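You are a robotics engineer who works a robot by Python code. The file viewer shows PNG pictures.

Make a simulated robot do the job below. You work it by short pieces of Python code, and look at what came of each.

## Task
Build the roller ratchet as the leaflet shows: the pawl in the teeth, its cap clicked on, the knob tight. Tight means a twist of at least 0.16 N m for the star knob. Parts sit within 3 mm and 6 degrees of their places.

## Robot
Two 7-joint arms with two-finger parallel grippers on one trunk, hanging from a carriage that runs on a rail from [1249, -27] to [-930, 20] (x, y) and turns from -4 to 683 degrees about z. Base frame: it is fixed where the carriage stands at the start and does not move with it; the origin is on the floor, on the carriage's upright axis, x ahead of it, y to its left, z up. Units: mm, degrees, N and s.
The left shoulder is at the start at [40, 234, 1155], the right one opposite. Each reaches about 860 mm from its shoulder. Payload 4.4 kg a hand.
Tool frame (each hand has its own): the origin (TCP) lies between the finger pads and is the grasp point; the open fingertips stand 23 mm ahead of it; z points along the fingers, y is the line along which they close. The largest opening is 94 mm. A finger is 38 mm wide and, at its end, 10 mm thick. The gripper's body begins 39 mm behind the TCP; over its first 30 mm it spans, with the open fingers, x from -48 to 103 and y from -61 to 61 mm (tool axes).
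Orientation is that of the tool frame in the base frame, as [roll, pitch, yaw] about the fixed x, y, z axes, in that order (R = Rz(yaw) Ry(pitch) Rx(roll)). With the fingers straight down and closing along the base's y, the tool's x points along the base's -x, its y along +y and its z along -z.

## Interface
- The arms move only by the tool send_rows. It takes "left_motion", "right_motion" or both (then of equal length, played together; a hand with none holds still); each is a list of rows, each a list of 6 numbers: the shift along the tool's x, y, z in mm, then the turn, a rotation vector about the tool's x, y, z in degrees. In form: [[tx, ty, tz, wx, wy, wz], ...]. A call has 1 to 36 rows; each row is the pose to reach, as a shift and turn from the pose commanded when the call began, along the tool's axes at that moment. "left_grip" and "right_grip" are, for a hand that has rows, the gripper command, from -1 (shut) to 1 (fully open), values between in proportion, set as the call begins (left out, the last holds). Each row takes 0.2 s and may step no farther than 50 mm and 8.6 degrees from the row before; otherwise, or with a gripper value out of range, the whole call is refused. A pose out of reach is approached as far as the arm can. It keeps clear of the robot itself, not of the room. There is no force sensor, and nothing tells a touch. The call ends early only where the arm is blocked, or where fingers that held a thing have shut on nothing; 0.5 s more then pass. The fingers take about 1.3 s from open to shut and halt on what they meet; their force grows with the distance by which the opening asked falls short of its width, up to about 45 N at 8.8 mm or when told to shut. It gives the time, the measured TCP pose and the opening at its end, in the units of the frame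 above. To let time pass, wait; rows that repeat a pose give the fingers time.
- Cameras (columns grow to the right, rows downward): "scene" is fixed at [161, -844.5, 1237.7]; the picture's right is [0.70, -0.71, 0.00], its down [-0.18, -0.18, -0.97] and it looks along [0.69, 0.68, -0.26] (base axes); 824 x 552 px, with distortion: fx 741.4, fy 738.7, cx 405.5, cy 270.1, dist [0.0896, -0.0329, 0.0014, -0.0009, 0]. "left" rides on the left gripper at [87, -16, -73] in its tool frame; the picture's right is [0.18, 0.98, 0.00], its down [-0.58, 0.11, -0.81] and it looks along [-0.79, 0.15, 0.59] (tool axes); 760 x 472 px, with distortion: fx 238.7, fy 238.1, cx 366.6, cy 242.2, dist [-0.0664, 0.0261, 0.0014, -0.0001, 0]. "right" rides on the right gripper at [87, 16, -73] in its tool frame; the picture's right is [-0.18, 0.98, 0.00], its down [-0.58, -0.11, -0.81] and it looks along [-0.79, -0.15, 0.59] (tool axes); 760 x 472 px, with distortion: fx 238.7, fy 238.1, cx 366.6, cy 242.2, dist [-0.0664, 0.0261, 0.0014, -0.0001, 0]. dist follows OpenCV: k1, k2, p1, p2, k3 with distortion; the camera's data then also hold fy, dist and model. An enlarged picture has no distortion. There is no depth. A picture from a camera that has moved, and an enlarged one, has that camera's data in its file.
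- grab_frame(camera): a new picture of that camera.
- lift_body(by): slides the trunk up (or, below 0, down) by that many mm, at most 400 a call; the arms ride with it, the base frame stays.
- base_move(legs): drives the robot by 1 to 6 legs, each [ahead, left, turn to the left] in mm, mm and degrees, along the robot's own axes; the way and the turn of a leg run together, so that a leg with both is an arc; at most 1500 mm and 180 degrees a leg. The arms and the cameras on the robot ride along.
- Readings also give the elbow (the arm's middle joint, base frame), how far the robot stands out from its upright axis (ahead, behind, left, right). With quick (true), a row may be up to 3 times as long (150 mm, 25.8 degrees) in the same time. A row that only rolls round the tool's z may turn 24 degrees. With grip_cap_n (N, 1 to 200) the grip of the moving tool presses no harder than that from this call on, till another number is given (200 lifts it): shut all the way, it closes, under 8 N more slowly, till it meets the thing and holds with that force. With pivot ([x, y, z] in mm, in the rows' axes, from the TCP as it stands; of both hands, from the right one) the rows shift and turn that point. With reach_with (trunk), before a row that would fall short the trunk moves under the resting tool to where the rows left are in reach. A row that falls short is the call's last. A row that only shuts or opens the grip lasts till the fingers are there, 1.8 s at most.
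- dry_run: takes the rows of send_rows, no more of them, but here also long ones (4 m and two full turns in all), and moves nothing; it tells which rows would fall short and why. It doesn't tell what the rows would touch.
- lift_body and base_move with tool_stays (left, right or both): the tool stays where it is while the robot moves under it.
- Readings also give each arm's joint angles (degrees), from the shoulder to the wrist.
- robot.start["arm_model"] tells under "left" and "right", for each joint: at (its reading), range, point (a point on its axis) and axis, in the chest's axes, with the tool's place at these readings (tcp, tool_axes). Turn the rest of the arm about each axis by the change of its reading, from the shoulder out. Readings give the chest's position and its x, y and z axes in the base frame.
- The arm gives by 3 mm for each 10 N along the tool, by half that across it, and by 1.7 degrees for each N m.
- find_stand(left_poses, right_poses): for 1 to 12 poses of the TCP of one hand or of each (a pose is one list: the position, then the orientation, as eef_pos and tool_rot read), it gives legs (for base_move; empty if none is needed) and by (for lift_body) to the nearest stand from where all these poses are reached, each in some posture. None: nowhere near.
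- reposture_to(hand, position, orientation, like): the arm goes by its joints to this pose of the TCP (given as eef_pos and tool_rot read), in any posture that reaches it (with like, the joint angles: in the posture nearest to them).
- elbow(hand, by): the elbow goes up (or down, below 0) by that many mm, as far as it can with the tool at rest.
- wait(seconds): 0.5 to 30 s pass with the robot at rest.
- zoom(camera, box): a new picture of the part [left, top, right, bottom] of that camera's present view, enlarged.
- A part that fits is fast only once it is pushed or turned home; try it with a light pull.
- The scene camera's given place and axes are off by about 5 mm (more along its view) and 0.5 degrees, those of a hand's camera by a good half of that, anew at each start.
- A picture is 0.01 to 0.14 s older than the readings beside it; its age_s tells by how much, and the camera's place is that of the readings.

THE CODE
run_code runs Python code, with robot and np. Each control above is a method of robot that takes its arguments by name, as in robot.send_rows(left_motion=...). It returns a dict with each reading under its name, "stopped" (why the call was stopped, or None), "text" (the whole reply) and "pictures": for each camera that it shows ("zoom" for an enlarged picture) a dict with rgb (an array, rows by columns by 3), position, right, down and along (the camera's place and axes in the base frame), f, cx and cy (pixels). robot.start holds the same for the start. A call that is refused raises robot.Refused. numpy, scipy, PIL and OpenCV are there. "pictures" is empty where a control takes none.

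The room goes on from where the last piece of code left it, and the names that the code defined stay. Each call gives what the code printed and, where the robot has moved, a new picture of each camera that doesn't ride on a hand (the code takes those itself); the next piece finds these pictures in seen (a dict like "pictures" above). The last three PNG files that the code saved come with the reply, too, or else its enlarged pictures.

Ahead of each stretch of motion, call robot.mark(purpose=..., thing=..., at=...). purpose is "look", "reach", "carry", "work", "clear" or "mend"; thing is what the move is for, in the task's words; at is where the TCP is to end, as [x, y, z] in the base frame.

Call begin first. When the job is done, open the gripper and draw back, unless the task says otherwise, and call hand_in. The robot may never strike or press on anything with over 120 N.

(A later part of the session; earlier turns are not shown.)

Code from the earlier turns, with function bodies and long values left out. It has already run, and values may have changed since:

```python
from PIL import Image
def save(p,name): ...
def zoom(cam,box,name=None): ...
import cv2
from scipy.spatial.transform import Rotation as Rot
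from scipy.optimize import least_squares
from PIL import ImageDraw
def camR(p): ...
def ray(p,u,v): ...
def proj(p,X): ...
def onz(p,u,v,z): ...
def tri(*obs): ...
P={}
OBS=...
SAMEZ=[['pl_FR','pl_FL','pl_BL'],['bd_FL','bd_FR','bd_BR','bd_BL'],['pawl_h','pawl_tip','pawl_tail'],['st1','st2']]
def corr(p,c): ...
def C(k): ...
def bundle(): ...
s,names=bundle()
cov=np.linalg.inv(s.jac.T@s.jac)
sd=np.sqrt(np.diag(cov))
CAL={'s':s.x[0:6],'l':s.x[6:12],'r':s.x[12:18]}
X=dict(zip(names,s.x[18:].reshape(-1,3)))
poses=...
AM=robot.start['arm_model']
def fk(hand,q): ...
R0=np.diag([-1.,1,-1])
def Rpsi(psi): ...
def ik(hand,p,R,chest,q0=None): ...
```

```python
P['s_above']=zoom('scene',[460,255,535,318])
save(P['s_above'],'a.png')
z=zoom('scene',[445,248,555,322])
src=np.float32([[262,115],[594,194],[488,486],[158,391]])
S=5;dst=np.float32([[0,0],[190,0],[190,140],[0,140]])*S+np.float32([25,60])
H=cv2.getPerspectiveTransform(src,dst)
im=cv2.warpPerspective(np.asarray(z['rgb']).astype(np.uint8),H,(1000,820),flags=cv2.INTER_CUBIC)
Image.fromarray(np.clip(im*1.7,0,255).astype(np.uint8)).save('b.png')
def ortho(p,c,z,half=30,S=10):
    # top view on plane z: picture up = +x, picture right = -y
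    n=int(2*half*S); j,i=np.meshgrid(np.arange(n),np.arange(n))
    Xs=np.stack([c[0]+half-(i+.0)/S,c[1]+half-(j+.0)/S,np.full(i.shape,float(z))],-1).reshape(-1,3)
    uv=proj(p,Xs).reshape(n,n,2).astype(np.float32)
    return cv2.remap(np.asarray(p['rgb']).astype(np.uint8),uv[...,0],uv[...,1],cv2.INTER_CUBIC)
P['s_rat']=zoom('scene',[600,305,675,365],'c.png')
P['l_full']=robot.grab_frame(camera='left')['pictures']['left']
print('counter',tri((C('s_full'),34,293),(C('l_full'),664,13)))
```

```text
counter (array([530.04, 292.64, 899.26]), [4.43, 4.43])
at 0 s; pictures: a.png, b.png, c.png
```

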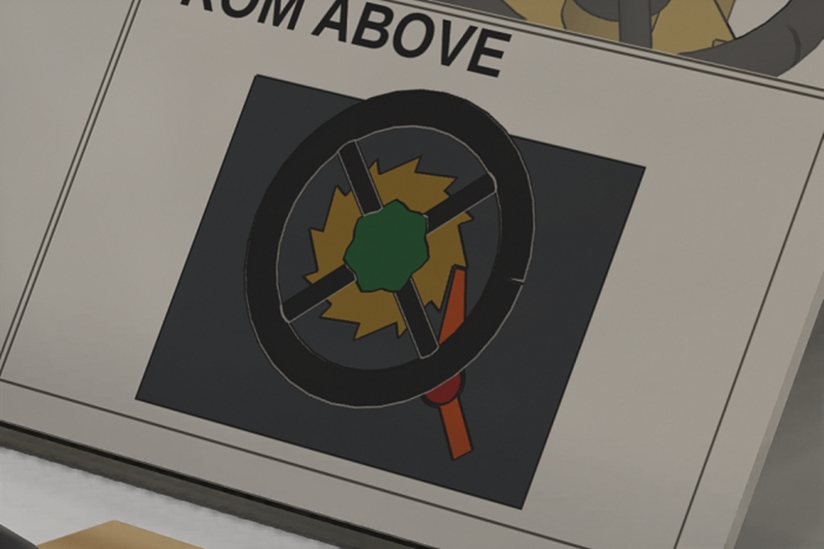

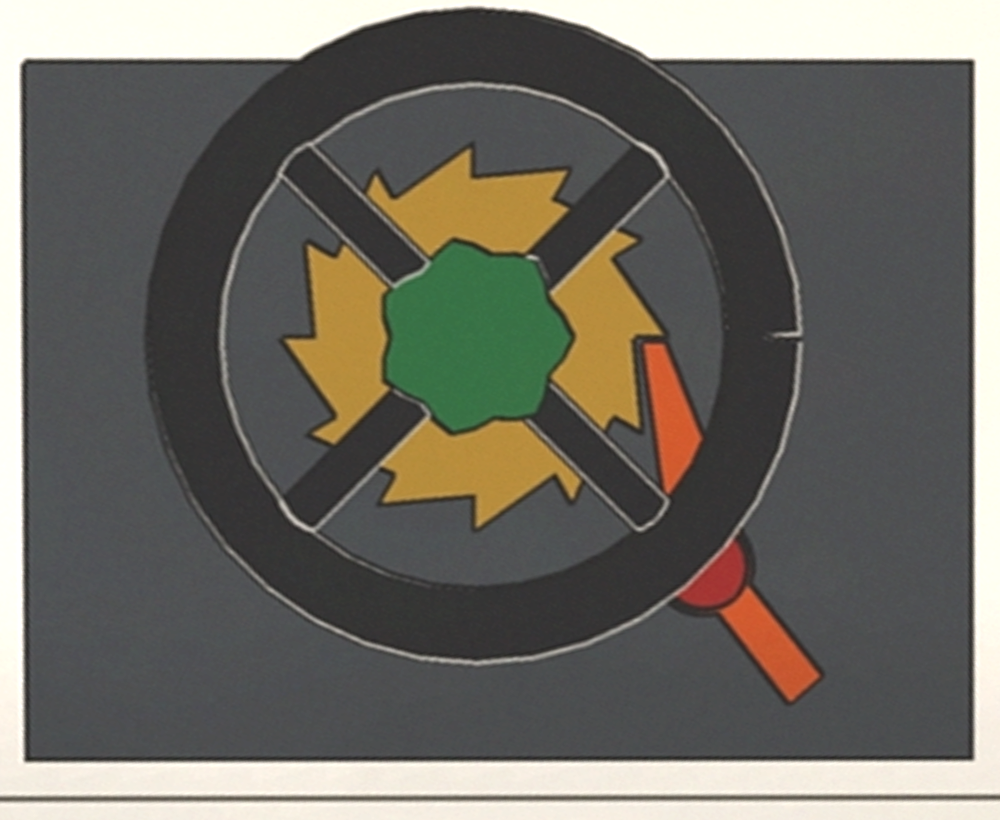

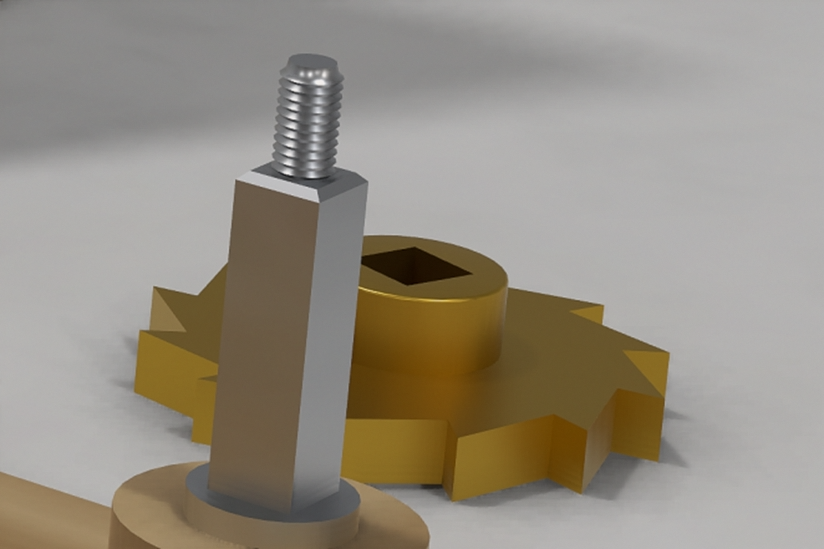

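```python
def zat(p,u,v,xy):
    o,d=ray(p,u,v); t=np.dot(np.array(xy[:2])-o[:2],d[:2])/np.dot(d[:2],d[:2]); return o+t*d
def ang(a,b): return np.degrees(np.arctan2(b[1]-a[1],b[0]-a[0]))
def poly(p,pts,z):
    W=[onz(p,u,v,z) for u,v in pts]
    for i,w in enumerate(W):
        n=W[(i+1)%len(W)]; print('  ',w,'len %.1f ang %.1f'%(np.linalg.norm(n-w),ang(w,n)))
    return np.array(W)
p=C('s_rat')
print('shaft top',zat(p,314,60,X['shaft']),'sq top',zat(p,304,174,X['shaft']),'collar',zat(p,274,488.5,X['shaft']))
zc=zat(p,274,488.5,X['shaft'])[2]
poly(p,[(209,486),(292,512),(339,491)],zc); poly(p,[(186,484),(361,494)],zc)
zt=zat(p,302,181.5,X['shaft'])[2]; poly(p,[(236,181),(319,203),(368,182)],zt)
print('holder top',zat(C('s_shaft'),305,245,X['shaft']))
print('ratchet');poly(p,[(414,247),(473,274),(406,285)],X['ratchet'][2]); print(onz(p,508,277,X['ratchet'][2]))
a=onz(p,454,502,862); print(a,zat(p,457,437,a)); zd=zat(p,457,437,a)[2]
W=poly(p,[(457,437),(587,430),(664,398),(669,352),(604,305),(153,286),(140,331)],zd)
c=least_squares(lambda x:np.hypot(W[:,0]-x[0],W[:,1]-x[1])-x[2],[1055,-395,37]).x;print(c,[round(ang(c,w),1) for w in W])
print('wheel');p=C('s_wheel');poly(p,[(365,208),(398,193),(442,205),(409,221)],894);poly(p,[(330,208),(476,208)],894);poly(p,[(105,243),(699,243)],882)
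print('bearing');p=C('s_small');poly(p,[(475,429),(647,432)],X['bear'][2]);a=onz(p,561,472,X['bear'][2]);print(zat(p,560,519,a))
print('cap');poly(p,[(287,330),(379,330)],X['cap'][2]-1.5);a=onz(p,333,352,X['cap'][2]-1.5);print(zat(p,333,406,a))
print('washer');p=C('s_shaft');poly(p,[(539,357),(639,364)],X['washer'][2]);a=onz(p,594,380,X['washer'][2]);print(zat(p,593,388,a))
print('knob');W=poly(p,[(364,398),(413,385),(478,395),(512,423),(493,446),(422,446),(365,424)],X['knob'][2]);print(W.mean(0),np.linalg.norm(W-W.mean(0),axis=1),zat(p,420,484,W[5]))
print('housing');p=C('l_base');poly(p,[(309,365),(431,365)],894);poly(p,[(327,365),(413,365)],894);poly(p,[(354,361),(387,361)],891.6)
p=C('s_base');print(zat(p,493,197,X['hole']),zat(p,459,232,X['pin']));poly(p,[(440,165),(473,165)],923.5);poly(p,[(422,232),(495,232)],906)
```

```text
shaft top [ 919.35 -445.96  960.51] sq top [ 919.37 -446.01  945.15] collar [ 919.32 -445.91  901.95]
   [ 913.99 -439.59  901.95] len 12.0 ang -90.8
   [ 913.82 -451.55  901.95] len 10.8 ang -3.5
   [ 924.65 -452.22  901.95] len 16.5 ang 130.2
   [ 912.44 -437.15  901.95] len 22.1 ang -52.8
   [ 925.78 -454.72  901.95] len 22.1 ang 127.2
   [ 913.34 -439.89  944.11] len 11.6 ang -89.0
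   [ 913.53 -451.45  944.11] len 11.7 ang -1.9
   [ 925.26 -451.85  944.11] len 16.9 ang 134.9
holder top [ 919.26 -445.79  897.18]
ratchet
   [1061.66 -390.95  883.93] len 12.6 ang -109.8
   [1057.39 -402.78  883.93] len 12.4 ang 158.0
   [1045.9  -398.13  883.93] len 17.3 ang 24.5
[1059.98 -407.03  883.93]
[1024.39 -419.45  862.  ] [1024.18 -419.02  871.99]
   [1024.18 -419.02  871.99] len 20.0 ang -36.2
   [1040.29 -430.82  871.99] len 20.0 ang -5.4
   [1060.23 -432.7   871.99] len 19.9 ang 24.4
   [1078.36 -424.49  871.99] len 19.8 ang 54.6
   [1089.85 -408.35  871.99] len 67.0 ang 129.2
   [1047.53 -356.39  871.99] len 20.4 ang -155.1
   [1029.02 -364.98  871.99] len 54.3 ang -95.1
[1053.89 -394.54   38.63] [np.float64(-140.5), np.float64(-110.5), np.float64(-80.6), np.float64(-50.7), np.float64(-21.0), np.float64(99.5), np.float64(130.1)]
wheel
   [ 842.76 -166.17  894.  ] len 12.3 ang 8.7
   [ 854.91 -164.3   894.  ] len 12.2 ang -83.8
   [ 856.22 -176.4   894.  ] len 12.7 ang -170.1
   [ 843.7  -178.58  894.  ] len 12.4 ang 94.3
   [ 837.28 -160.91  894.  ] len 31.7 ang -43.8
   [ 860.15 -182.85  894.  ] len 31.7 ang 136.2
   [ 809.33 -119.09  882.  ] len 130.7 ang -43.8
   [ 903.58 -209.58  882.  ] len 130.7 ang 136.2
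bearing
   [ 667.95 -381.22  872.29] len 31.9 ang -46.3
   [ 689.95 -404.26  872.29] len 31.9 ang 133.7
[ 667.2  -403.2   862.79]
cap
   [ 667.94 -331.78  874.66] len 17.8 ang -44.2
   [ 680.71 -344.19  874.66] len 17.8 ang 135.8
[ 667.83 -344.52  863.25]
washer
   [ 964.09 -501.87  864.63] len 28.9 ang -54.0
   [ 981.05 -525.21  864.63] len 28.9 ang 126.0
[ 960.38 -520.66  862.03]
knob
   [ 855.67 -500.46  886.76] len 18.3 ang -17.3
   [ 873.11 -505.9   886.76] len 17.2 ang -65.9
   [ 880.12 -521.56  886.76] len 17.6 ang -123.9
   [ 870.32 -536.14  886.76] len 17.0 ang -170.5
   [ 853.56 -538.93  886.76] len 19.0 ang 135.8
   [ 839.95 -525.71  886.76] len 17.1 ang 86.2
   [ 841.09 -508.61  886.76] len 16.7 ang 29.2
[ 859.12 -519.62  886.76] [19.46 19.59 21.1  19.96 20.1  20.12 21.12] [ 840.16 -526.17  875.74]
housing
   [845.72   0.94 894.  ] len 48.3 ang 100.8
   [836.71  48.36 894.  ] len 48.3 ang -79.2
   [844.39   7.94 894.  ] len 34.0 ang 100.8
   [838.04  41.37 894.  ] len 34.0 ang -79.2
   [842.56  18.31 891.6 ] len 13.1 ang 100.8
   [840.12  31.19 891.6 ] len 13.1 ang -79.2
[840.96  24.84 894.65] [794.46 -20.31 905.79]
   [790.49 -18.59 923.5 ] len 8.1 ang -43.6
   [796.34 -24.15 923.5 ] len 8.1 ang 136.4
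   [787.47 -14.56 906.  ] len 17.9 ang -43.7
   [800.45 -26.94 906.  ] len 17.9 ang 136.3
at 0 s; pictures: none, as the robot has not moved
```

```python
LAST=robot.start
def upd(r):
    global LAST
    if 'right_eef_pos' in r: LAST=r
    return r
def pose(h='right'):
    return np.array(LAST[h+'_eef_pos'],float),Rot.from_euler('xyz',LAST[h+'_tool_rot'],degrees=True).as_matrix()
def st(h='right'):
    p,R=pose(h); psi=np.degrees(np.arctan2(-R[1,0],-R[0,0]))
    print(h,'t',LAST['clock'],'pos',p,'psi %.2f'%psi,'lean',np.degrees(R[:2,2]),'w',LAST[h+'_gripper_width'],'q',LAST[h+'_joint angles'],'stopped',LAST['stopped'])
robot.mark(purpose='reach',thing='bearing',at=[679,-393,960])
r=upd(robot.lift_body(by=130)); print(r['stopped'])
r=upd(robot.base_move(legs=[[420,-9,0]])); print(r['text'])
```

```text
None
clock: 5.0
left_eef_pos: [1036.8, 9.5, 1265.6]
left_tool_rot: [179.9, -0.1, -179.9]
left_gripper_width: 94.1
left_joint angles: [90.8, 5.5, -63.5, 61.0, 77.1, -113.4, 53.0]
left_elbow: [831.4, 232.7, 1305.2]
right_eef_pos: [797.1, -361.0, 1339.0]
right_tool_rot: [179.8, 0.0, 179.9]
right_gripper_width: 94.2
right_joint angles: [111.1, 68.8, -76.2, 117.3, -66.0, 115.2, -125.0]
right_elbow: [604.9, -581.6, 1352.6]
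trunk travel left (down, up): [-663.0, 107.0]
robot x, y, heading: [415.9, -14.8, -0.2]
stands out: [675.0, 94.0, 326.0, 647.0]
chest position: [416.4, -8.4, 1284.6]
chest axes: [[1.0, -0.0017, 0.0001], [0.0017, 1.0, -0.0001], [-0.0001, 0.0001, 1.0]]
at 5 s; pictures: scene
```

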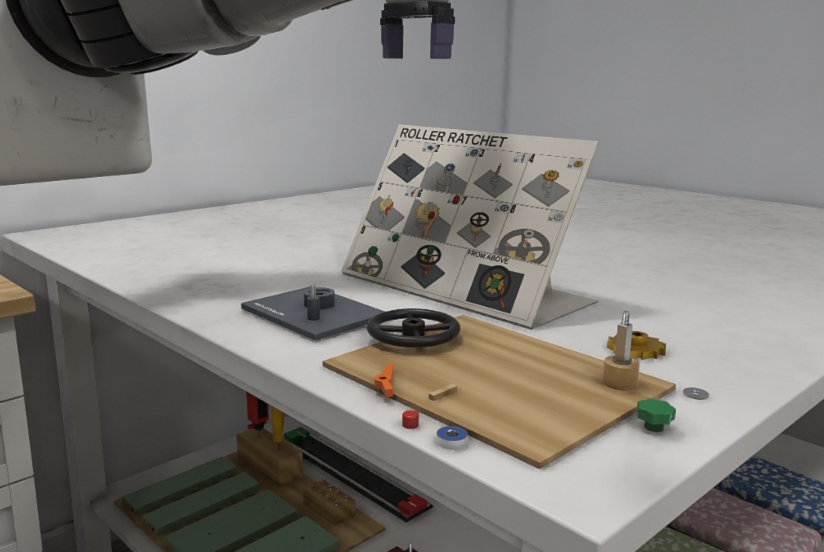

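```python
META={}
def grab(h,key=None,name=None):
    r=robot.grab_frame(camera=h); p=r['pictures'][h]
    if key: P[key]=p
    if name: save(p,name)
    return p
grab('right','r_1','a.png'); grab('left','l_1','b.png')
from scipy.spatial.transform import Slerp
CMD={h:pose(h) for h in('left','right')}
def path(h,wps,n=None,v=35,w=7.0,blend=25,start=None):
    # wps: list of (pos,R); smooth path with rounded corners and eased ends -> list of poses
    p0,R_0=start or CMD[h]; ps=[p0]+[np.array(a,float) for a,_ in wps]; Rs=[R_0]+[b for _,b in wps]
    L=[0]
    for i in range(1,len(ps)):
        L.append(L[-1]+max(np.linalg.norm(ps[i]-ps[i-1]),np.degrees(Rot.from_matrix(Rs[i-1].T@Rs[i]).magnitude())*v/w,1e-3))
    L=np.array(L); ps=np.array(ps); sl=Slerp(L,Rot.from_matrix(np.array(Rs)))
    def lin(s): return np.array([np.interp(s,L,ps[:,k]) for k in range(3)]).T
    def pos(s):
        b=min(blend,s,L[-1]-s); return lin(np.linspace(s-b,s+b,15)).mean(0)
    if n is None: n=max(2,int(np.ceil(L[-1]/v))+2)
    sp=np.minimum(1,np.minimum(np.arange(1,n+1)/2.0,np.arange(n,0,-1)/3.0)); ss=np.minimum(np.cumsum(sp)/sp.sum()*L[-1],L[-1]); ss[-1]=L[-1]
    return [(pos(s),sl(s).as_matrix()) for s in ss]
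def rows(h,poses):
    p0,R_0=CMD[h]
    return [[float(x) for x in np.r_[R_0.T@(p-p0),np.degrees(Rot.from_matrix(R_0.T@R).as_rotvec())]] for p,R in poses]
def Rtilt(psi,t): return Rot.from_euler('z',psi,degrees=True).as_matrix()@Rot.from_euler('y',-t,degrees=True).as_matrix()@R0
pl=path('left',[([841,265,1015],Rtilt(-92,35))],n=17)
pr=path('right',[([679,-393,960],Rpsi(-1.4))],n=17)
print(Rtilt(-92,35))
print(robot.dry_run(left_motion=rows('left',pl),right_motion=rows('right',pr))['text'])
print(ik('left',np.array([841,265,1015.]),Rtilt(-92,35),np.array(LAST['chest position'])))
```

```text
[[ 0.03  1.   -0.02]
 [ 0.82 -0.03 -0.57]
 [-0.57  0.   -0.82]]
every row is in reach
(array([ 45.72,  67.15, -59.44, 114.77,  99.26, -64.58, -55.62]), np.float64(0.000656248285185898), array([ 589.37,  560.64, 1177.13]))
at 5 s; pictures: scene, a.png, b.png
```

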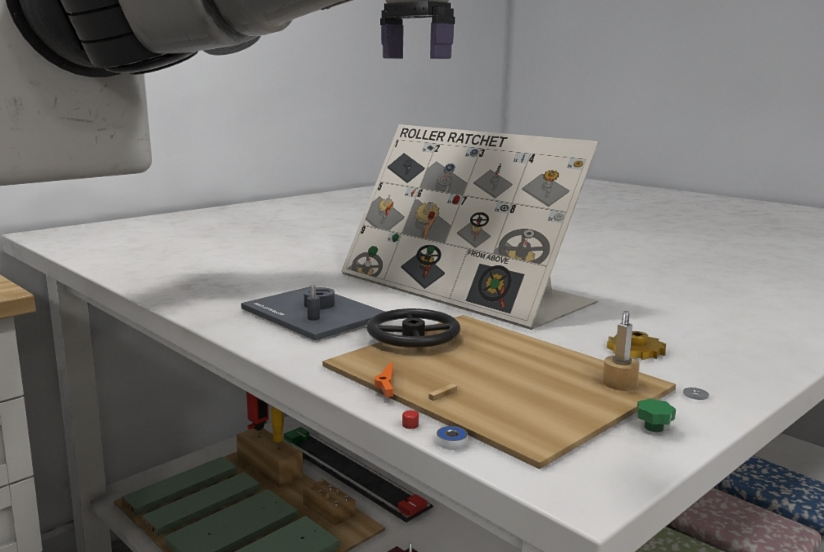

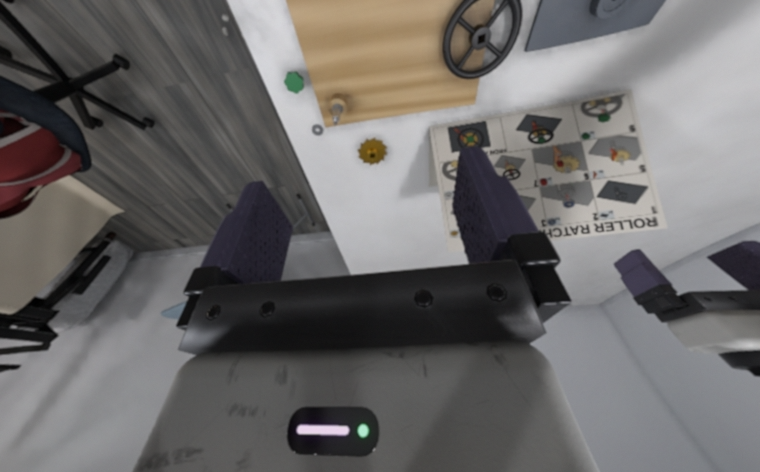

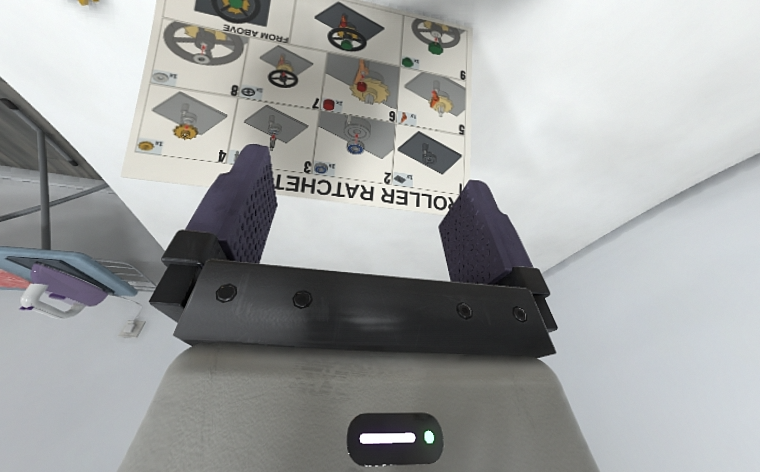

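```python
P['r_1wheel']=zoom('right',[430,0,560,85]); P['r_1rat']=zoom('right',[275,65,415,170])
P['r_fL94']=zoom('right',[180,170,320,280]); P['r_fR94']=zoom('right',[420,135,570,275])
POSE1=pose()
def g(w): return float(np.clip(w/94*2-1,-1,1))
def send(right=None,left=None,rg=None,lg=None,quiet=False,**kw):
    if right is not None:
        kw['right_motion']=rows('right',right)
        if rg is not None: kw['right_grip']=g(rg)
    if left is not None:
        kw['left_motion']=rows('left',left)
        if lg is not None: kw['left_grip']=g(lg)
    r=upd(robot.send_rows(**kw))
    for h,ps in(('right',right),('left',left)):
        if ps is not None:
            CMD[h]=(np.array(ps[-1][0]),ps[-1][1])
            if not quiet: st(h); print('   meas-cmd',pose(h)[0]-CMD[h][0],np.degrees(Rot.from_matrix(pose(h)[1]@CMD[h][1].T).as_rotvec()))
    if r['stopped']: print(r['text'])
    return r
robot.mark(purpose='reach',thing='bearing',at=[679,-393,960])
r=send(right=pr,left=pl,rg=52); print(r['text']); print(r['pictures'].keys())
grab('right','r_2','a.png'); grab('left','l_2','b.png')
```

```text
right t 8.8 pos [ 676.6 -395.1  960.5] psi -1.10 lean [ 0.1 -0.1] w 52.3 q [66.2, 89.5, -102.7, 137.9, -119.1, 66.7, -124.4] stopped None
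   meas-cmd [-2.4 -2.1  0.5] [-0.1 -0.1  0.3]
left t 8.8 pos [ 843.6  265.4 1014.3] psi -92.20 lean [ -1.37 -33.  ] w 94.1 q [48.5, 67.8, -63.1, 114.3, 100.6, -63.2, -56.6] stopped None
   meas-cmd [ 2.6  0.4 -0.7] [-0.2   0.09 -0.26]
clock: 8.8
left_eef_pos: [843.6, 265.4, 1014.3]
left_tool_rot: [-179.9, 35.2, 87.8]
left_gripper_width: 94.1
left_joint angles: [48.5, 67.8, -63.1, 114.3, 100.6, -63.2, -56.6]
left_elbow: [591.9, 563.5, 1187.0]
right_eef_pos: [676.6, -395.1, 960.5]
right_tool_rot: [-179.9, 0.1, 178.9]
right_gripper_width: 52.3
right_joint angles: [66.2, 89.5, -102.7, 137.9, -119.1, 66.7, -124.4]
right_elbow: [485.4, -615.7, 1265.5]
left joints allow a turn about the tool's z of: [110.0, -230.0]
right joints allow a turn about the tool's z of: [290.0, -40.0]
trunk travel left (down, up): [-663.0, 107.0]
robot x, y, heading: [416.4, -14.8, -0.2]
stands out: [488.0, 94.0, 648.0, 679.0]
chest position: [417.3, -9.0, 1284.4]
chest axes: [[1.0, -0.0018, 0.0], [0.0018, 1.0, 0.0], [0.0, 0.0, 1.0]]
dict_keys([])
at 9 s; pictures: scene, a.png, b.png
```

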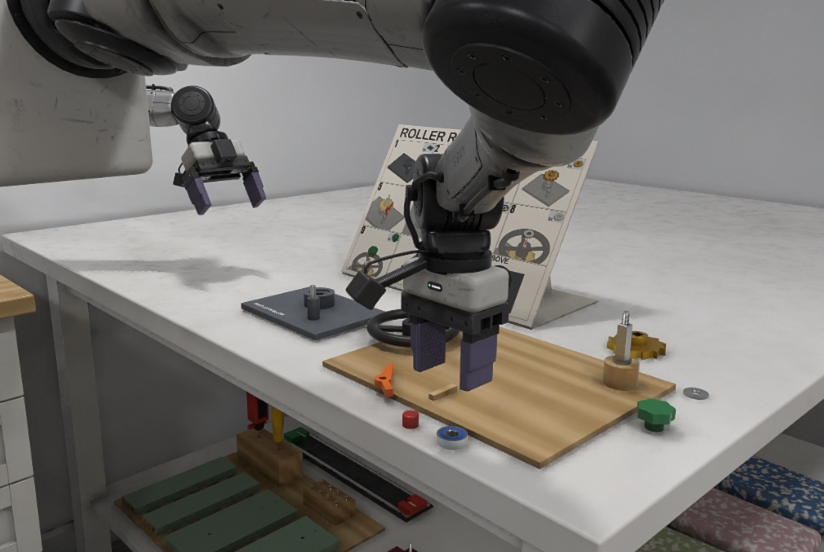

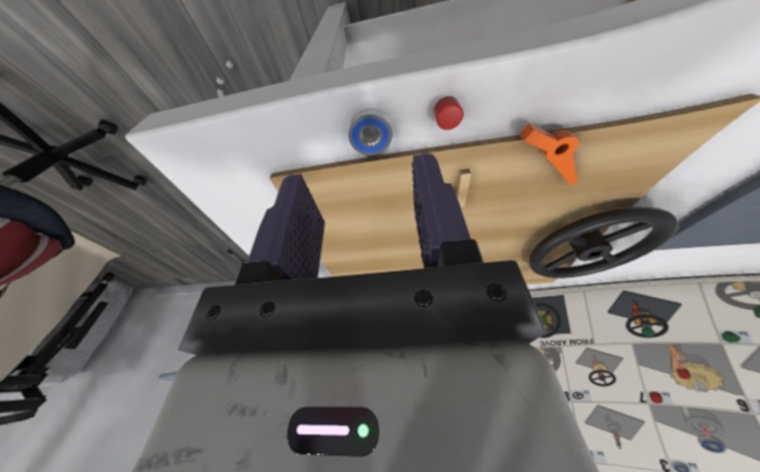

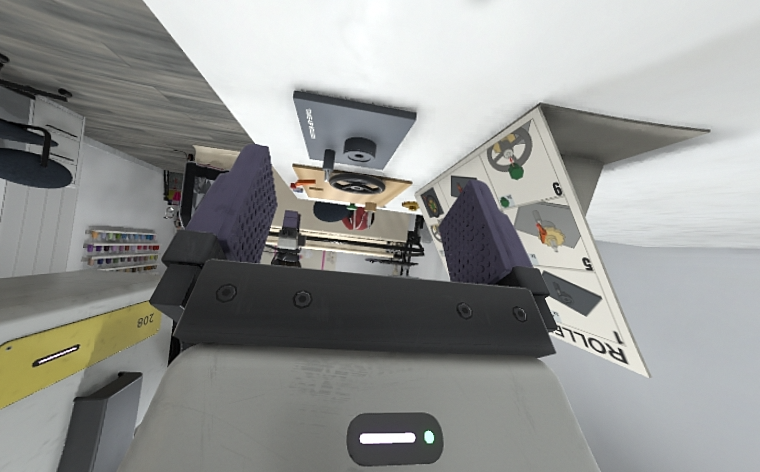

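```python
POSE2=pose()
P['r_2bear']=zoom('right',[335,85,485,170],'a.png')
P['r_2fing']=zoom('right',[245,140,485,285],'b.png')
P['s_2fing']=zoom('scene',[395,305,525,400],'c.png')
```

```text
at 9 s; pictures: a.png, b.png, c.png
```

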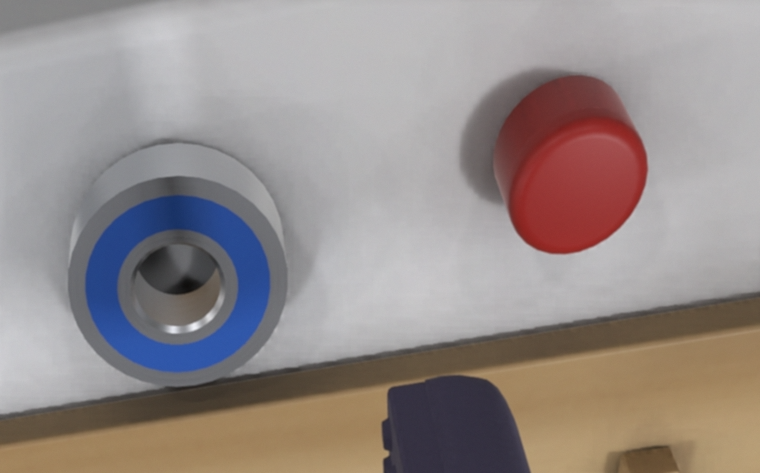

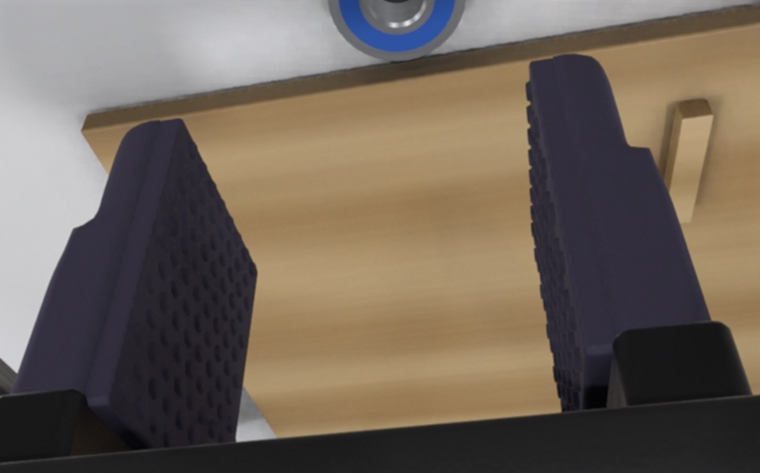

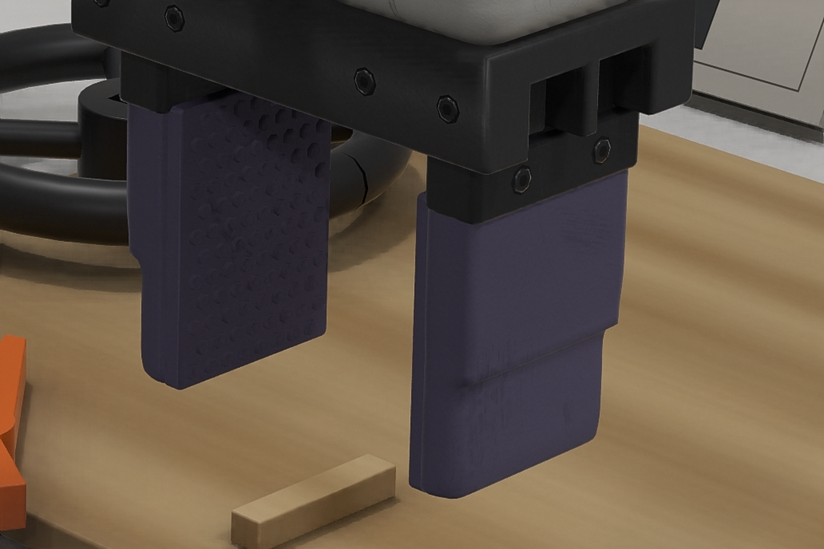

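```python
P['r_2pawl']=zoom('right',[445,110,605,215],'a.png')
P['l_2base']=zoom('left',[285,82,425,180],'b.png')
P['l_2far']=zoom('left',[280,145,425,230],'c.png')
```

```text
at 9 s; pictures: a.png, b.png, c.png
```

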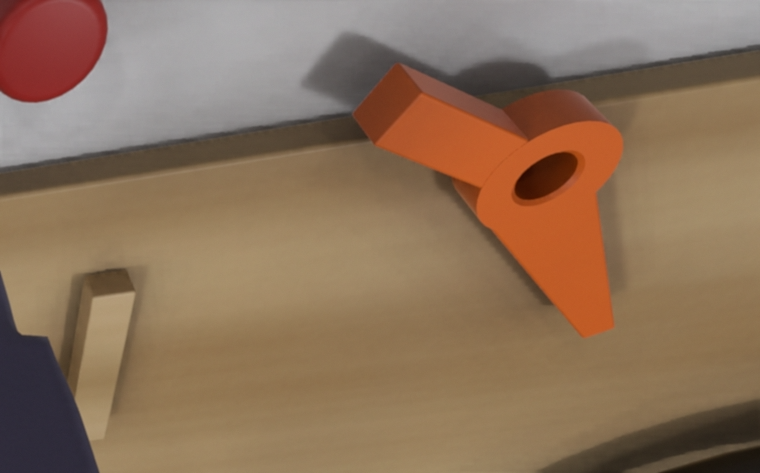

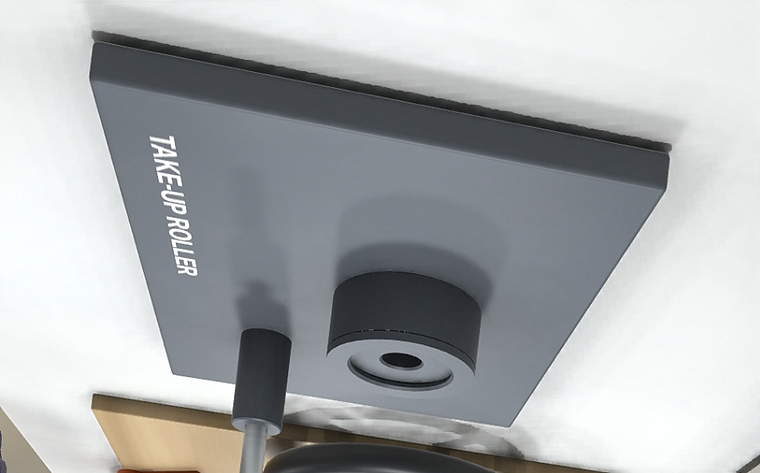

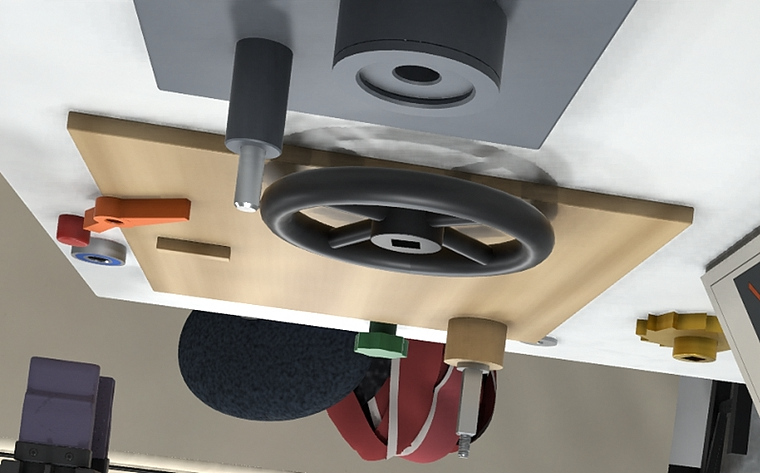

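```python
POSE0=(np.array(robot.start['right_eef_pos']),Rot.from_euler('xyz',robot.start['right_tool_rot'],degrees=True).as_matrix())
# nominal right camera in tool frame
ms=[(R.T@(np.array(P[k]['position'])-p),R.T@camR(P[k])) for (p,R),k in((POSE0,'r_all'),(POSE1,'r_1'),(POSE2,'r_2'))]
for m in ms: print(m[0],np.degrees(Rot.from_matrix(m[1]).as_rotvec()))
NOM=(np.mean([m[0] for m in ms],0),Rot.from_matrix([m[1] for m in ms]).mean().as_matrix())
def add(n,*o): OBS.setdefault(n,[]).extend(o)
add('pl_FL',('l_2base',89,80.5));add('pl_BL',('l_2base',667,190.5));add('pl_FR',('l_2base',172,374),('l_2far',158,89.5))
add('pl_BR',('l_2base',511,428),('l_2far',540,149),('l_base',124.5,386.5))
add('hole',('l_2base',401,361),('l_2far',416,74.3));add('pin',('l_2far',246,208.5))
add('bd_FL',('l_2base',91,408.5),('l_2far',67,127.5));add('bd_BL',('l_2far',693,223));add('bd_FR',('l_2far',154,291.5),('r_2fing',81,131))
add('pawl_h',('r_2pawl',546,179.5),('l_2far',114,221));add('pawl_tip',('r_2pawl',584,338));add('pawl_tail',('r_2pawl',375,146))
add('pawl_tip2',('r_2pawl',615,327),('s_small',215,43),('l_pawl',613,421));add('pawl_tail2',('r_2pawl',421,93),('s_small',193,191),('l_pawl',206,103))
add('st1',('r_2pawl',93,296),('r_2fing',682,118));add('st3',('r_2pawl',135,291),('r_2fing',714,115),('s_small',433,210),('l_2far',156,248),('l_pawl',130,231))
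add('st4',('r_2pawl',104,438),('s_small',565,157),('l_2far',229,257),('l_pawl',243,406))
add('bear',('r_2bear',178,288),('l_2far',98,258.5));add('shaft',('l_2far',463,456));add('ratchet',('l_2far',694,356));add('washer',('l_2far',540,343))
add('wheel',('l_2far',405.5,243.5),('s_wheel',403.5,206.7))
SAMEZ=[['pl_FR','pl_FL','pl_BL','pl_BR'],['bd_FL','bd_FR','bd_BR','bd_BL'],['pawl_h','pawl_tip','pawl_tail','pawl_tip2','pawl_tail2'],['st1','st2','st3','st4']]
# finger corners: (station picture, seen in picture, sx, sy, width, u, v)
FOBS=[('r_2','r_2fing',1,-1,52.2,181,118),('r_2','r_2fing',-1,-1,52.2,258,269),('r_2','r_2fing',1,1,52.2,529,61),('r_2','r_2bear',1,1,52.2,387,387),
('r_2','s_2fing',1,1,52.2,181,390),('r_2','s_2fing',-1,1,52.2,326,334),('r_2','s_2fing',1,-1,52.2,409,487)]
def stn(k): return k[0] if k[0]=='s' else k[0]+str(tuple(np.round(P[k]['position'],1).tolist()))
STN={}
def full(k,cal=None,stns=None):
    cal=cal or CAL; stns=STN if stns is None else stns
    return corr(corr(P[k],stns.get(stn(k),np.zeros(6))),cal[k[0]])
C=full
def toolof(k,stns=None):
    stns=STN if stns is None else stns
    q=corr(P[k],stns.get(stn(k),np.zeros(6))); R=camR(q)@NOM[1].T; return q['position']-R@NOM[0],R
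FG=np.array([19,0.7,23.])
def bundle(verbose=True):
    global CAL,X,STN,FG
    names=list(OBS); keys=sorted({k for n in names for k,_,_ in OBS[n]}|{f[1] for f in FOBS}|{f[0] for f in FOBS})
    sts=sorted({stn(k) for k in keys}-{'s'})
    X0=np.array([X[n] if n in X else tri(*[(C(k),u,v) for k,u,v in OBS[n]])[0] for n in names])
    a=21;b=a+6*len(sts)
    def un(x): return {'s':x[0:6],'l':x[6:12],'r':x[12:18]},x[18:21],dict(zip(sts,x[a:b].reshape(-1,6))),dict(zip(names,x[b:].reshape(-1,3)))
    def res(x,show=False):
        cal,fg,S_,X_=un(x); Q={k:full(k,cal,S_) for k in keys}; r=[]
        for n in names:
            for k,u,v in OBS[n]:
                e=proj(Q[k],X_[n])[0]-[u,v]; r+=list(e/0.8)
                if show and abs(e).max()>1.5: print('  big',n,k,e)
        for ks,k,sx,sy,w,u,v in FOBS:
            p,R=toolof(ks,S_); e=proj(Q[k],p+R@[sx*fg[0],sy*(w/2+fg[1]),fg[2]])[0]-[u,v]; r+=list(e/1.5)
            if show: print('  fing',k,sx,sy,e)
        for g_ in SAMEZ:
            for c in g_[1:]: r.append((X_[c][2]-X_[g_[0]][2])/0.1)
        r+=list(cal['s']/[4,4,8,.4,.4,.4])+list(cal['l']/[2,2,3,.25,.25,.25])+list(cal['r']/[2,2,3,.25,.25,.25])+list((fg-[19,.7,23])/[.4,.5,.4])
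        for s_ in sts: r+=list(S_[s_]/[.9,.9,.9,.12,.12,.12])
        return np.array(r)
    s=least_squares(res,np.r_[CAL['s'],CAL['l'],CAL['r'],FG,np.concatenate([STN.get(s_,np.zeros(6)) for s_ in sts]),X0.ravel()],loss='soft_l1',max_nfev=25)
    CAL,FG,S_,X_=un(s.x); STN.update(S_); X.update(X_)
    if verbose:
        res(s.x,True); sd=un(np.sqrt(np.diag(np.linalg.inv(s.jac.T@s.jac))))
        for k in CAL: print(k,CAL[k],sd[0][k])
        print('FG',FG)
        for k in S_: print(k,S_[k])
        for n in names: print(n,X[n],sd[3][n])
bundle()
print(toolof('r_2')[0],POSE2[0])
```

```text
[ 86.6   17.86 -74.24] [-38.76 -46.87  92.3 ]
[ 89.23  15.91 -74.74] [-38.76 -46.99  92.23]
[ 87.29  15.7  -73.58] [-38.84 -46.78  92.36]
  big bd_FL l_board [-0.54  1.76]
  big bd_FR l_2far [-0.2 -1.6]
  big washer l_2far [-1.53 -2.32]
  fing r_2fing 1 -1 [ 1.4  -0.41]
  fing r_2fing -1 -1 [0.46 1.21]
  fing r_2fing 1 1 [-0.13  0.5 ]
  fing r_2bear 1 1 [ 0.05 -0.06]
  fing s_2fing 1 1 [-1.63  1.02]
  fing s_2fing -1 1 [ 0.51 -0.04]
  fing s_2fing 1 -1 [2.5  0.23]
s [-5.26  1.66 -0.45 -0.52  0.04 -0.48] [2.25 1.45 3.36 0.06 0.13 0.06]
l [-1.1   0.58  3.47 -0.1  -0.04 -0.11] [1.74 1.26 2.3  0.1  0.14 0.11]
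r [ 2.05  0.25  2.36 -0.09  0.01  0.06] [0.31 0.59 0.88 0.12 0.13 0.1 ]
FG [18.64  0.89 22.65]
l(534.1, 2.3, 1209.7) [ 0.98 -0.15 -1.12  0.01  0.03  0.05]
l(831.4, 379.9, 1024.3) [-1.94  0.26  3.44 -0.03 -0.04 -0.08]
r(292.0, -335.5, 1283.7) [-1.6  -0.35 -1.61  0.03  0.01  0.05]
r(589.5, -377.6, 1033.9) [-0.26 -0.91 -2.89  0.02 -0.11 -0.03]
pin [795.64 -19.87 924.43] [1.75 1.73 1.44]
hole [842.68  24.79 891.13] [1.92 1.97 1.52]
pl_FR [755.97 -72.37 873.02] [1.65 1.52 1.55]
pl_FL [760.68 116.23 873.04] [1.72 2.27 1.55]
pl_BL [899.66 113.25 873.05] [2.16 2.39 1.56]
pawl_h [ 711.98 -255.59  879.49] [1.59 1.01 1.55]
pawl_tip [ 751.04 -232.81  879.5 ] [1.67 1.07 1.55]
pawl_tail [ 699.74 -285.31  879.51] [1.58 0.96 1.55]
bd_FL [ 709.02 -146.67  869.05] [1.56 1.27 1.58]
bd_FR [ 700.67 -485.08  869.08] [1.74 1.24 1.58]
bd_BR [ 968.48 -491.59  869.06] [2.72 1.42 1.58]
bd_BL [ 977.62 -153.08  869.03] [2.48 1.59 1.58]
st1 [ 724.3  -325.32  876.26] [1.66 0.95 1.57]
st2 [ 763.98 -326.19  876.22] [1.77 0.99 1.57]
bear [ 679.88 -392.19  871.48] [1.61 0.98 1.59]
cap [ 675.37 -337.47  875.42] [1.57 0.95 1.58]
washer [ 974.04 -513.53  864.04] [2.79 1.49 1.66]
knob [ 860.4  -520.14  886.14] [2.33 1.4  1.58]
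shaft [ 920.13 -445.44  959.85] [2.39 1.27 1.44]
ratchet [1056.44 -394.94  883.26] [2.92 1.42 1.63]
pl_BR [895.28 -76.13 872.99] [2.12 1.67 1.56]
pawl_tip2 [ 749.32 -228.15  879.44] [1.67 1.09 1.55]
pawl_tail2 [ 692.01 -281.07  879.43] [1.56 0.96 1.55]
st3 [ 724.68 -317.66  876.28] [1.66 0.96 1.57]
st4 [ 764.3  -318.8   876.25] [1.76 0.99 1.57]
wheel [ 854.08 -167.77  891.8 ] [2.01 1.4  1.53]
[ 674.03 -395.65  960.76] [ 676.6 -395.1  960.5]
at 9 s; pictures: none, as the robot has not moved
```

```python
p,R=toolof('r_2'); print(np.degrees(Rot.from_matrix(R@CMD['right'][1].T).as_rotvec()))
print(proj(C('l_2far'),[p+R@np.array(c) for c in([19,33,23],[-19,33,23],[-19,-27,23])]))
T=861.5
CMD['right']=(p,R)
def go(*wps,rg=None,n=None,v=35,w=7.0,blend=25,**kw):
    W=[(np.array(a[:3],float),Rpsi(a[3]) if len(a)>3 else CMD['right'][1]) for a in wps]
    return send(right=path('right',W,n=n,v=v,w=w,blend=blend),rg=rg,**kw)
def grip(w,n=1,**kw): return send(right=[CMD['right']]*n,rg=w,**kw)
robot.mark(purpose='reach',thing='bearing',at=[680,-392,889])
go([679.6,-392.2,925,-1.4],[679.6,-392.2,T+27.4,-1.4],v=20)
P['s_3']=zoom('scene',[395,385,515,465],'a.png')
P['r_3']=zoom('right',[255,135,455,270],'b.png')
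P['l_3']=zoom('left',[255,160,345,216],'c.png')
```

```text
[-0.07 -0.03  0.22]
[[ 33.73 354.24]
 [100.72 362.78]
 [115.2  376.04]]
right t 10.4 pos [ 683.7 -390.6  889.6] psi -1.60 lean [ 0.1 -0.1] w 52.3 q [65.0, 81.4, -112.6, 129.6, -127.6, 58.3, -118.4] stopped None
   meas-cmd [4.1 1.6 0.7] [-0.1 -0.1 -0.2]
at 10 s; pictures: scene, a.png, b.png, c.png
```

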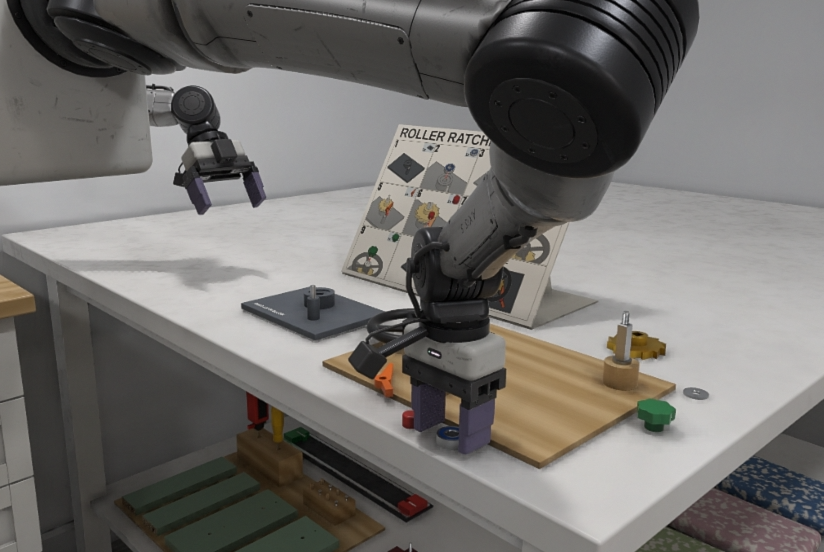

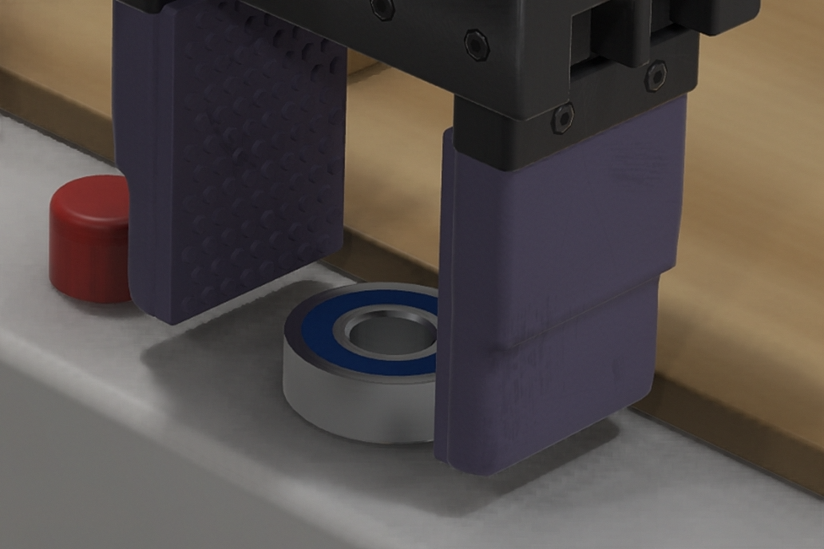

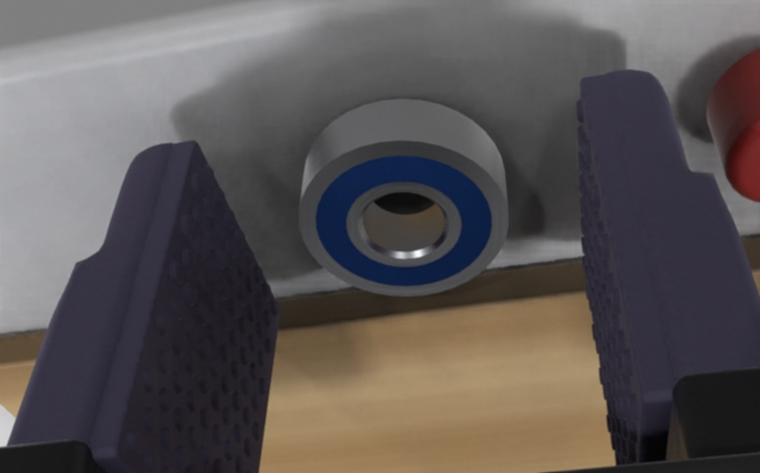

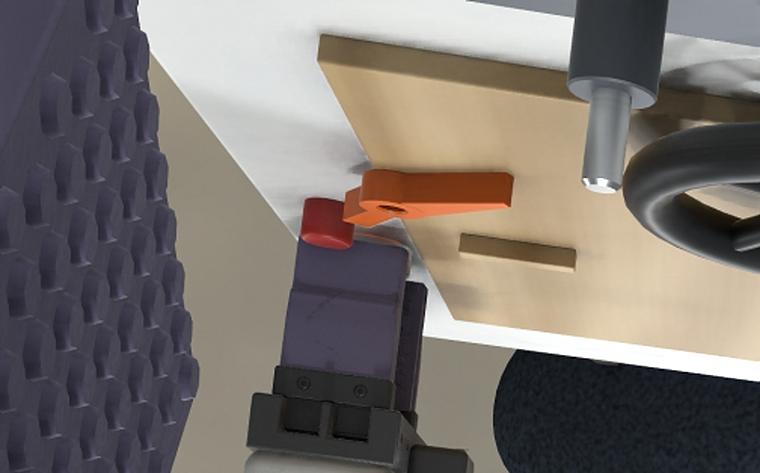

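```python
from scipy.ndimage import map_coordinates, gaussian_filter
def handcam():
    c=CAL['r']; return NOM[0]+NOM[1]@c[:3], NOM[1]@Rot.from_rotvec(np.radians(c[3:])).as_matrix()
def AT(k,p=np.zeros(3),R=R0):
    # right camera picture k, for the tool at pose (p,R); default: the hand's own frame with base-like axes
    t,Rc=handcam(); q=dict(P[k]); q['position']=np.array(p,float)+R@t; q['right'],q['down'],q['along']=(R@Rc).T; return q
def circ(c,r,a0=0,a1=360,n=72):
    a=np.radians(np.linspace(a0,a1,n)); return np.stack([c[0]+r*np.cos(a),c[1]+r*np.sin(a),np.full(n,float(c[2]))],1)
def edges(p,W,rng=6,minc=2.0):
    uv=proj(p,W); t=np.gradient(uv,axis=0); t/=np.linalg.norm(t,axis=1)[:,None]; nn=np.stack([-t[:,1],t[:,0]],1)
    im=gaussian_filter(np.asarray(p['rgb'],float),(0.8,0.8,0)); s=np.arange(-rng,rng+.01,.25); out=[]
    for a,b,tt in zip(uv,nn,t):
        if not(rng<a[0]<im.shape[1]-rng-1 and rng<a[1]<im.shape[0]-rng-1): continue
        pr=0
        for o in(-1,0,1):
            q=a+s[:,None]*b+o*tt; pr=pr+np.stack([map_coordinates(im[...,c],[q[:,1],q[:,0]],order=1) for c in range(3)],1)/3
        gr=gaussian_filter(np.linalg.norm(np.gradient(pr,.25,axis=0),axis=1),2); i=gr.argmax()
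        if gr[i]>minc and 1<i<len(s)-2: out.append(a+s[i]*b)
    return np.array(out)
def fitc(p,c,r,arcs=((0,360),),rng=6,fixr=False,it=3,show=True):
    c=np.array(c,float)
    for i in range(it):
        E=[edges(p,circ(c,r,a,b,max(8,int((b-a)/4))),rng if i==0 else min(rng,3)) for a,b in arcs]; E=np.concatenate([e for e in E if len(e)])
        W=np.array([onz(p,u,v,c[2]) for u,v in E])
        s=least_squares(lambda x:np.hypot(W[:,0]-x[0],W[:,1]-x[1])-(r if fixr else x[2]),[c[0],c[1],r],loss='cauchy',f_scale=0.15)
        c[:2]=s.x[:2]; r=r if fixr else s.x[2]
    if show: print('   circle',c,'r %.2f'%r,'n',len(E),'med %.2f'%np.median(abs(s.fun)))
    return c,r
def draw(p,curves,name,gain=1.0,col=((255,0,0),(0,255,0),(0,255,255),(255,255,0),(255,0,255))):
    im=Image.fromarray(np.clip(np.asarray(p['rgb'],float)*gain,0,255).astype(np.uint8)); d=ImageDraw.Draw(im)
    for i,W in enumerate(curves):
        for u,v in proj(p,W): d.point((round(u),round(v)),fill=col[i%len(col)])
    im.save(name)
def ftcp(p,pts,w,R,z=None,x0=None):
    # TCP from finger corners seen by a fixed camera, z given
    f=lambda x:np.concatenate([proj(p,np.r_[x,z]+R@[sx*FG[0],sy*(w/2+FG[1]),FG[2]])[0]-[u,v] for sx,sy,u,v in pts])
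    s=least_squares(f,x0[:2]); return np.r_[s.x,z],s.fun
print('blue ring'); fitc(C('s_small'),X['bear'],13.3); fitc(C('r_2bear'),X['bear'],13.3)
for z in(-16.4,-17.4,-18.4):
    h=AT('r_3'); fitc(h,onz(h,403,225,z),13.3)
for z in(888,889,890): print(ftcp(C('s_3'),[(1,1,173,326),(-1,1,343,247),(1,-1,433,459)],52.2,CMD['right'][1],z,CMD['right'][0]))
```

```text
blue ring
   circle [ 680.11 -392.    871.48] r 13.39 n 90 med 0.00
   circle [ 679.99 -392.29  871.48] r 13.45 n 90 med 0.00
   circle [ -2.67  -0.13 -16.4 ] r 13.02 n 90 med 0.00
   circle [ -1.74  -0.34 -17.4 ] r 13.16 n 90 med 0.00
   circle [ -0.82  -0.54 -18.4 ] r 13.31 n 90 med 0.00
(array([ 684.4 , -387.59,  888.  ]), array([-1.06,  0.12, -2.04,  1.44,  2.89, -1.5 ]))
(array([ 683.  , -388.82,  889.  ]), array([-1.46,  0.03, -1.98,  1.16,  3.22, -1.21]))
(array([ 681.6 , -390.06,  890.  ]), array([-1.86, -0.05, -1.93,  0.87,  3.54, -0.93]))
at 10 s; pictures: none, as the robot has not moved
```

```python
def rel(dx=0,dy=0,dz=0,dpsi=0,n=2,hold=0,**kw):
    p,R=CMD['right']; ps=[(p+np.array([dx,dy,dz])*i/n,Rot.from_euler('z',dpsi*i/n,degrees=True).as_matrix()@R) for i in range(1,n+1)]
    return send(right=ps+[ps[-1]]*hold,**kw)
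rel(-0.3,-0.7,-2,n=1,hold=3,rg=0)
P['s_4']=zoom('scene',[395,385,515,465],'a.png')
P['r_4']=zoom('right',[255,135,455,270],'b.png')
for z in(-16.4,-17.4,-18.4):
    h=AT('r_4'); fitc(h,[0,0,z],13.4,rng=10)
```

```text
right t 11.4 pos [ 683.3 -391.2  886.9] psi -1.60 lean [ 0.1 -0.1] w 30.6 q [64.7, 81.3, -112.6, 129.4, -127.8, 58.1, -118.3] stopped None
   meas-cmd [4.  1.7 0. ] [-0.1 -0.1 -0.2]
   circle [  0.68   0.04 -16.4 ] r 13.39 n 90 med 0.00
   circle [  1.64  -0.17 -17.4 ] r 13.54 n 90 med 0.00
   circle [ -1.13  -0.06 -18.4 ] r 12.69 n 37 med 0.12
at 11 s; pictures: scene, a.png, b.png
```

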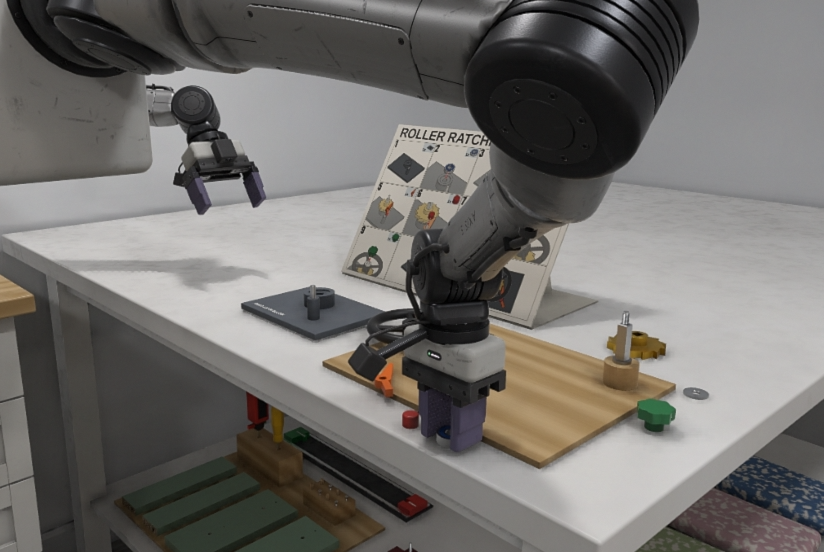

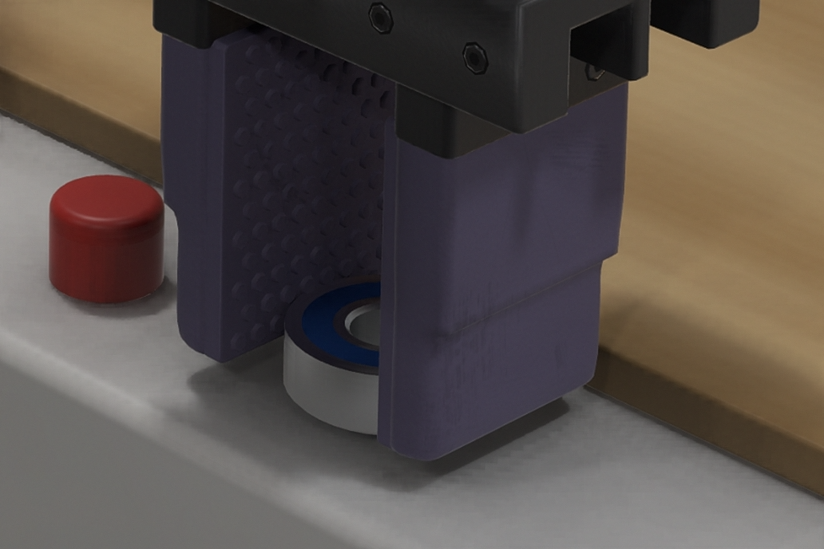

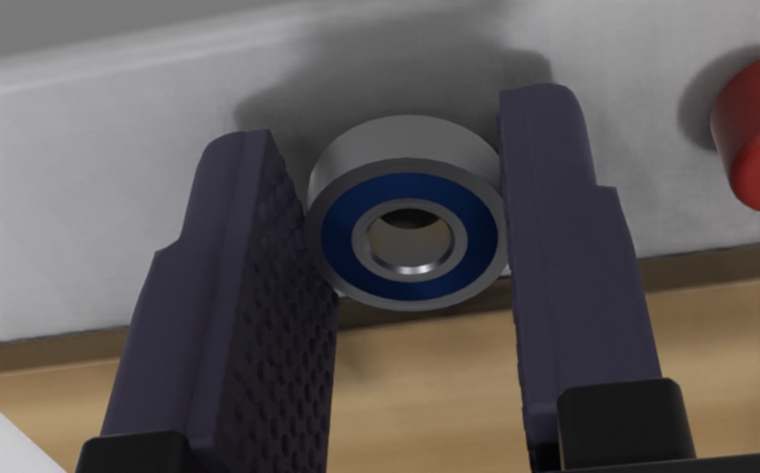

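```python
for k in('s_base','l_base','l_2base'):
    print(k); fitc(C(k),[842.7,24.8,894.1],24,rng=5); fitc(C(k),[842.7,24.8,891.1],6.5,rng=4)
CMD['right']=(np.array([679.1,-392.2,888.1]),CMD['right'][1])
robot.mark(purpose='carry',thing='bearing',at=[842,25,918])
go([679.1,-392.2,965],[841.8,24.8,972],[841.8,24.8,932],blend=28)
P['s_5']=zoom('scene',[275,255,365,315],'a.png')
P['r_5']=zoom('right',[255,95,455,250],'b.png')
P['l_5']=zoom('left',[315,128,405,184],'c.png')
```

```text
s_base
   circle [843.35  26.19 894.1 ] r 23.90 n 68 med 0.01
   circle [842.71  24.9  891.1 ] r 5.70 n 90 med 0.18
l_base
   circle [843.51  24.7  894.1 ] r 23.97 n 90 med 0.00
   circle [842.83  24.65 891.1 ] r 6.42 n 90 med 0.01
l_2base
   circle [842.73  24.33 894.1 ] r 24.00 n 65 med 0.01
   circle [842.7   24.37 891.1 ] r 7.06 n 61 med 0.01
right t 15.7 pos [849.   23.6 929.4] psi -1.60 lean [ 0.1 -0.1] w 30.6 q [71.1, 12.2, -98.9, 96.9, -110.3, 80.1, -90.5] stopped None
   meas-cmd [ 7.2 -1.2 -2.6] [-0.1 -0.1 -0.2]
at 16 s; pictures: scene, a.png, b.png, c.png
```

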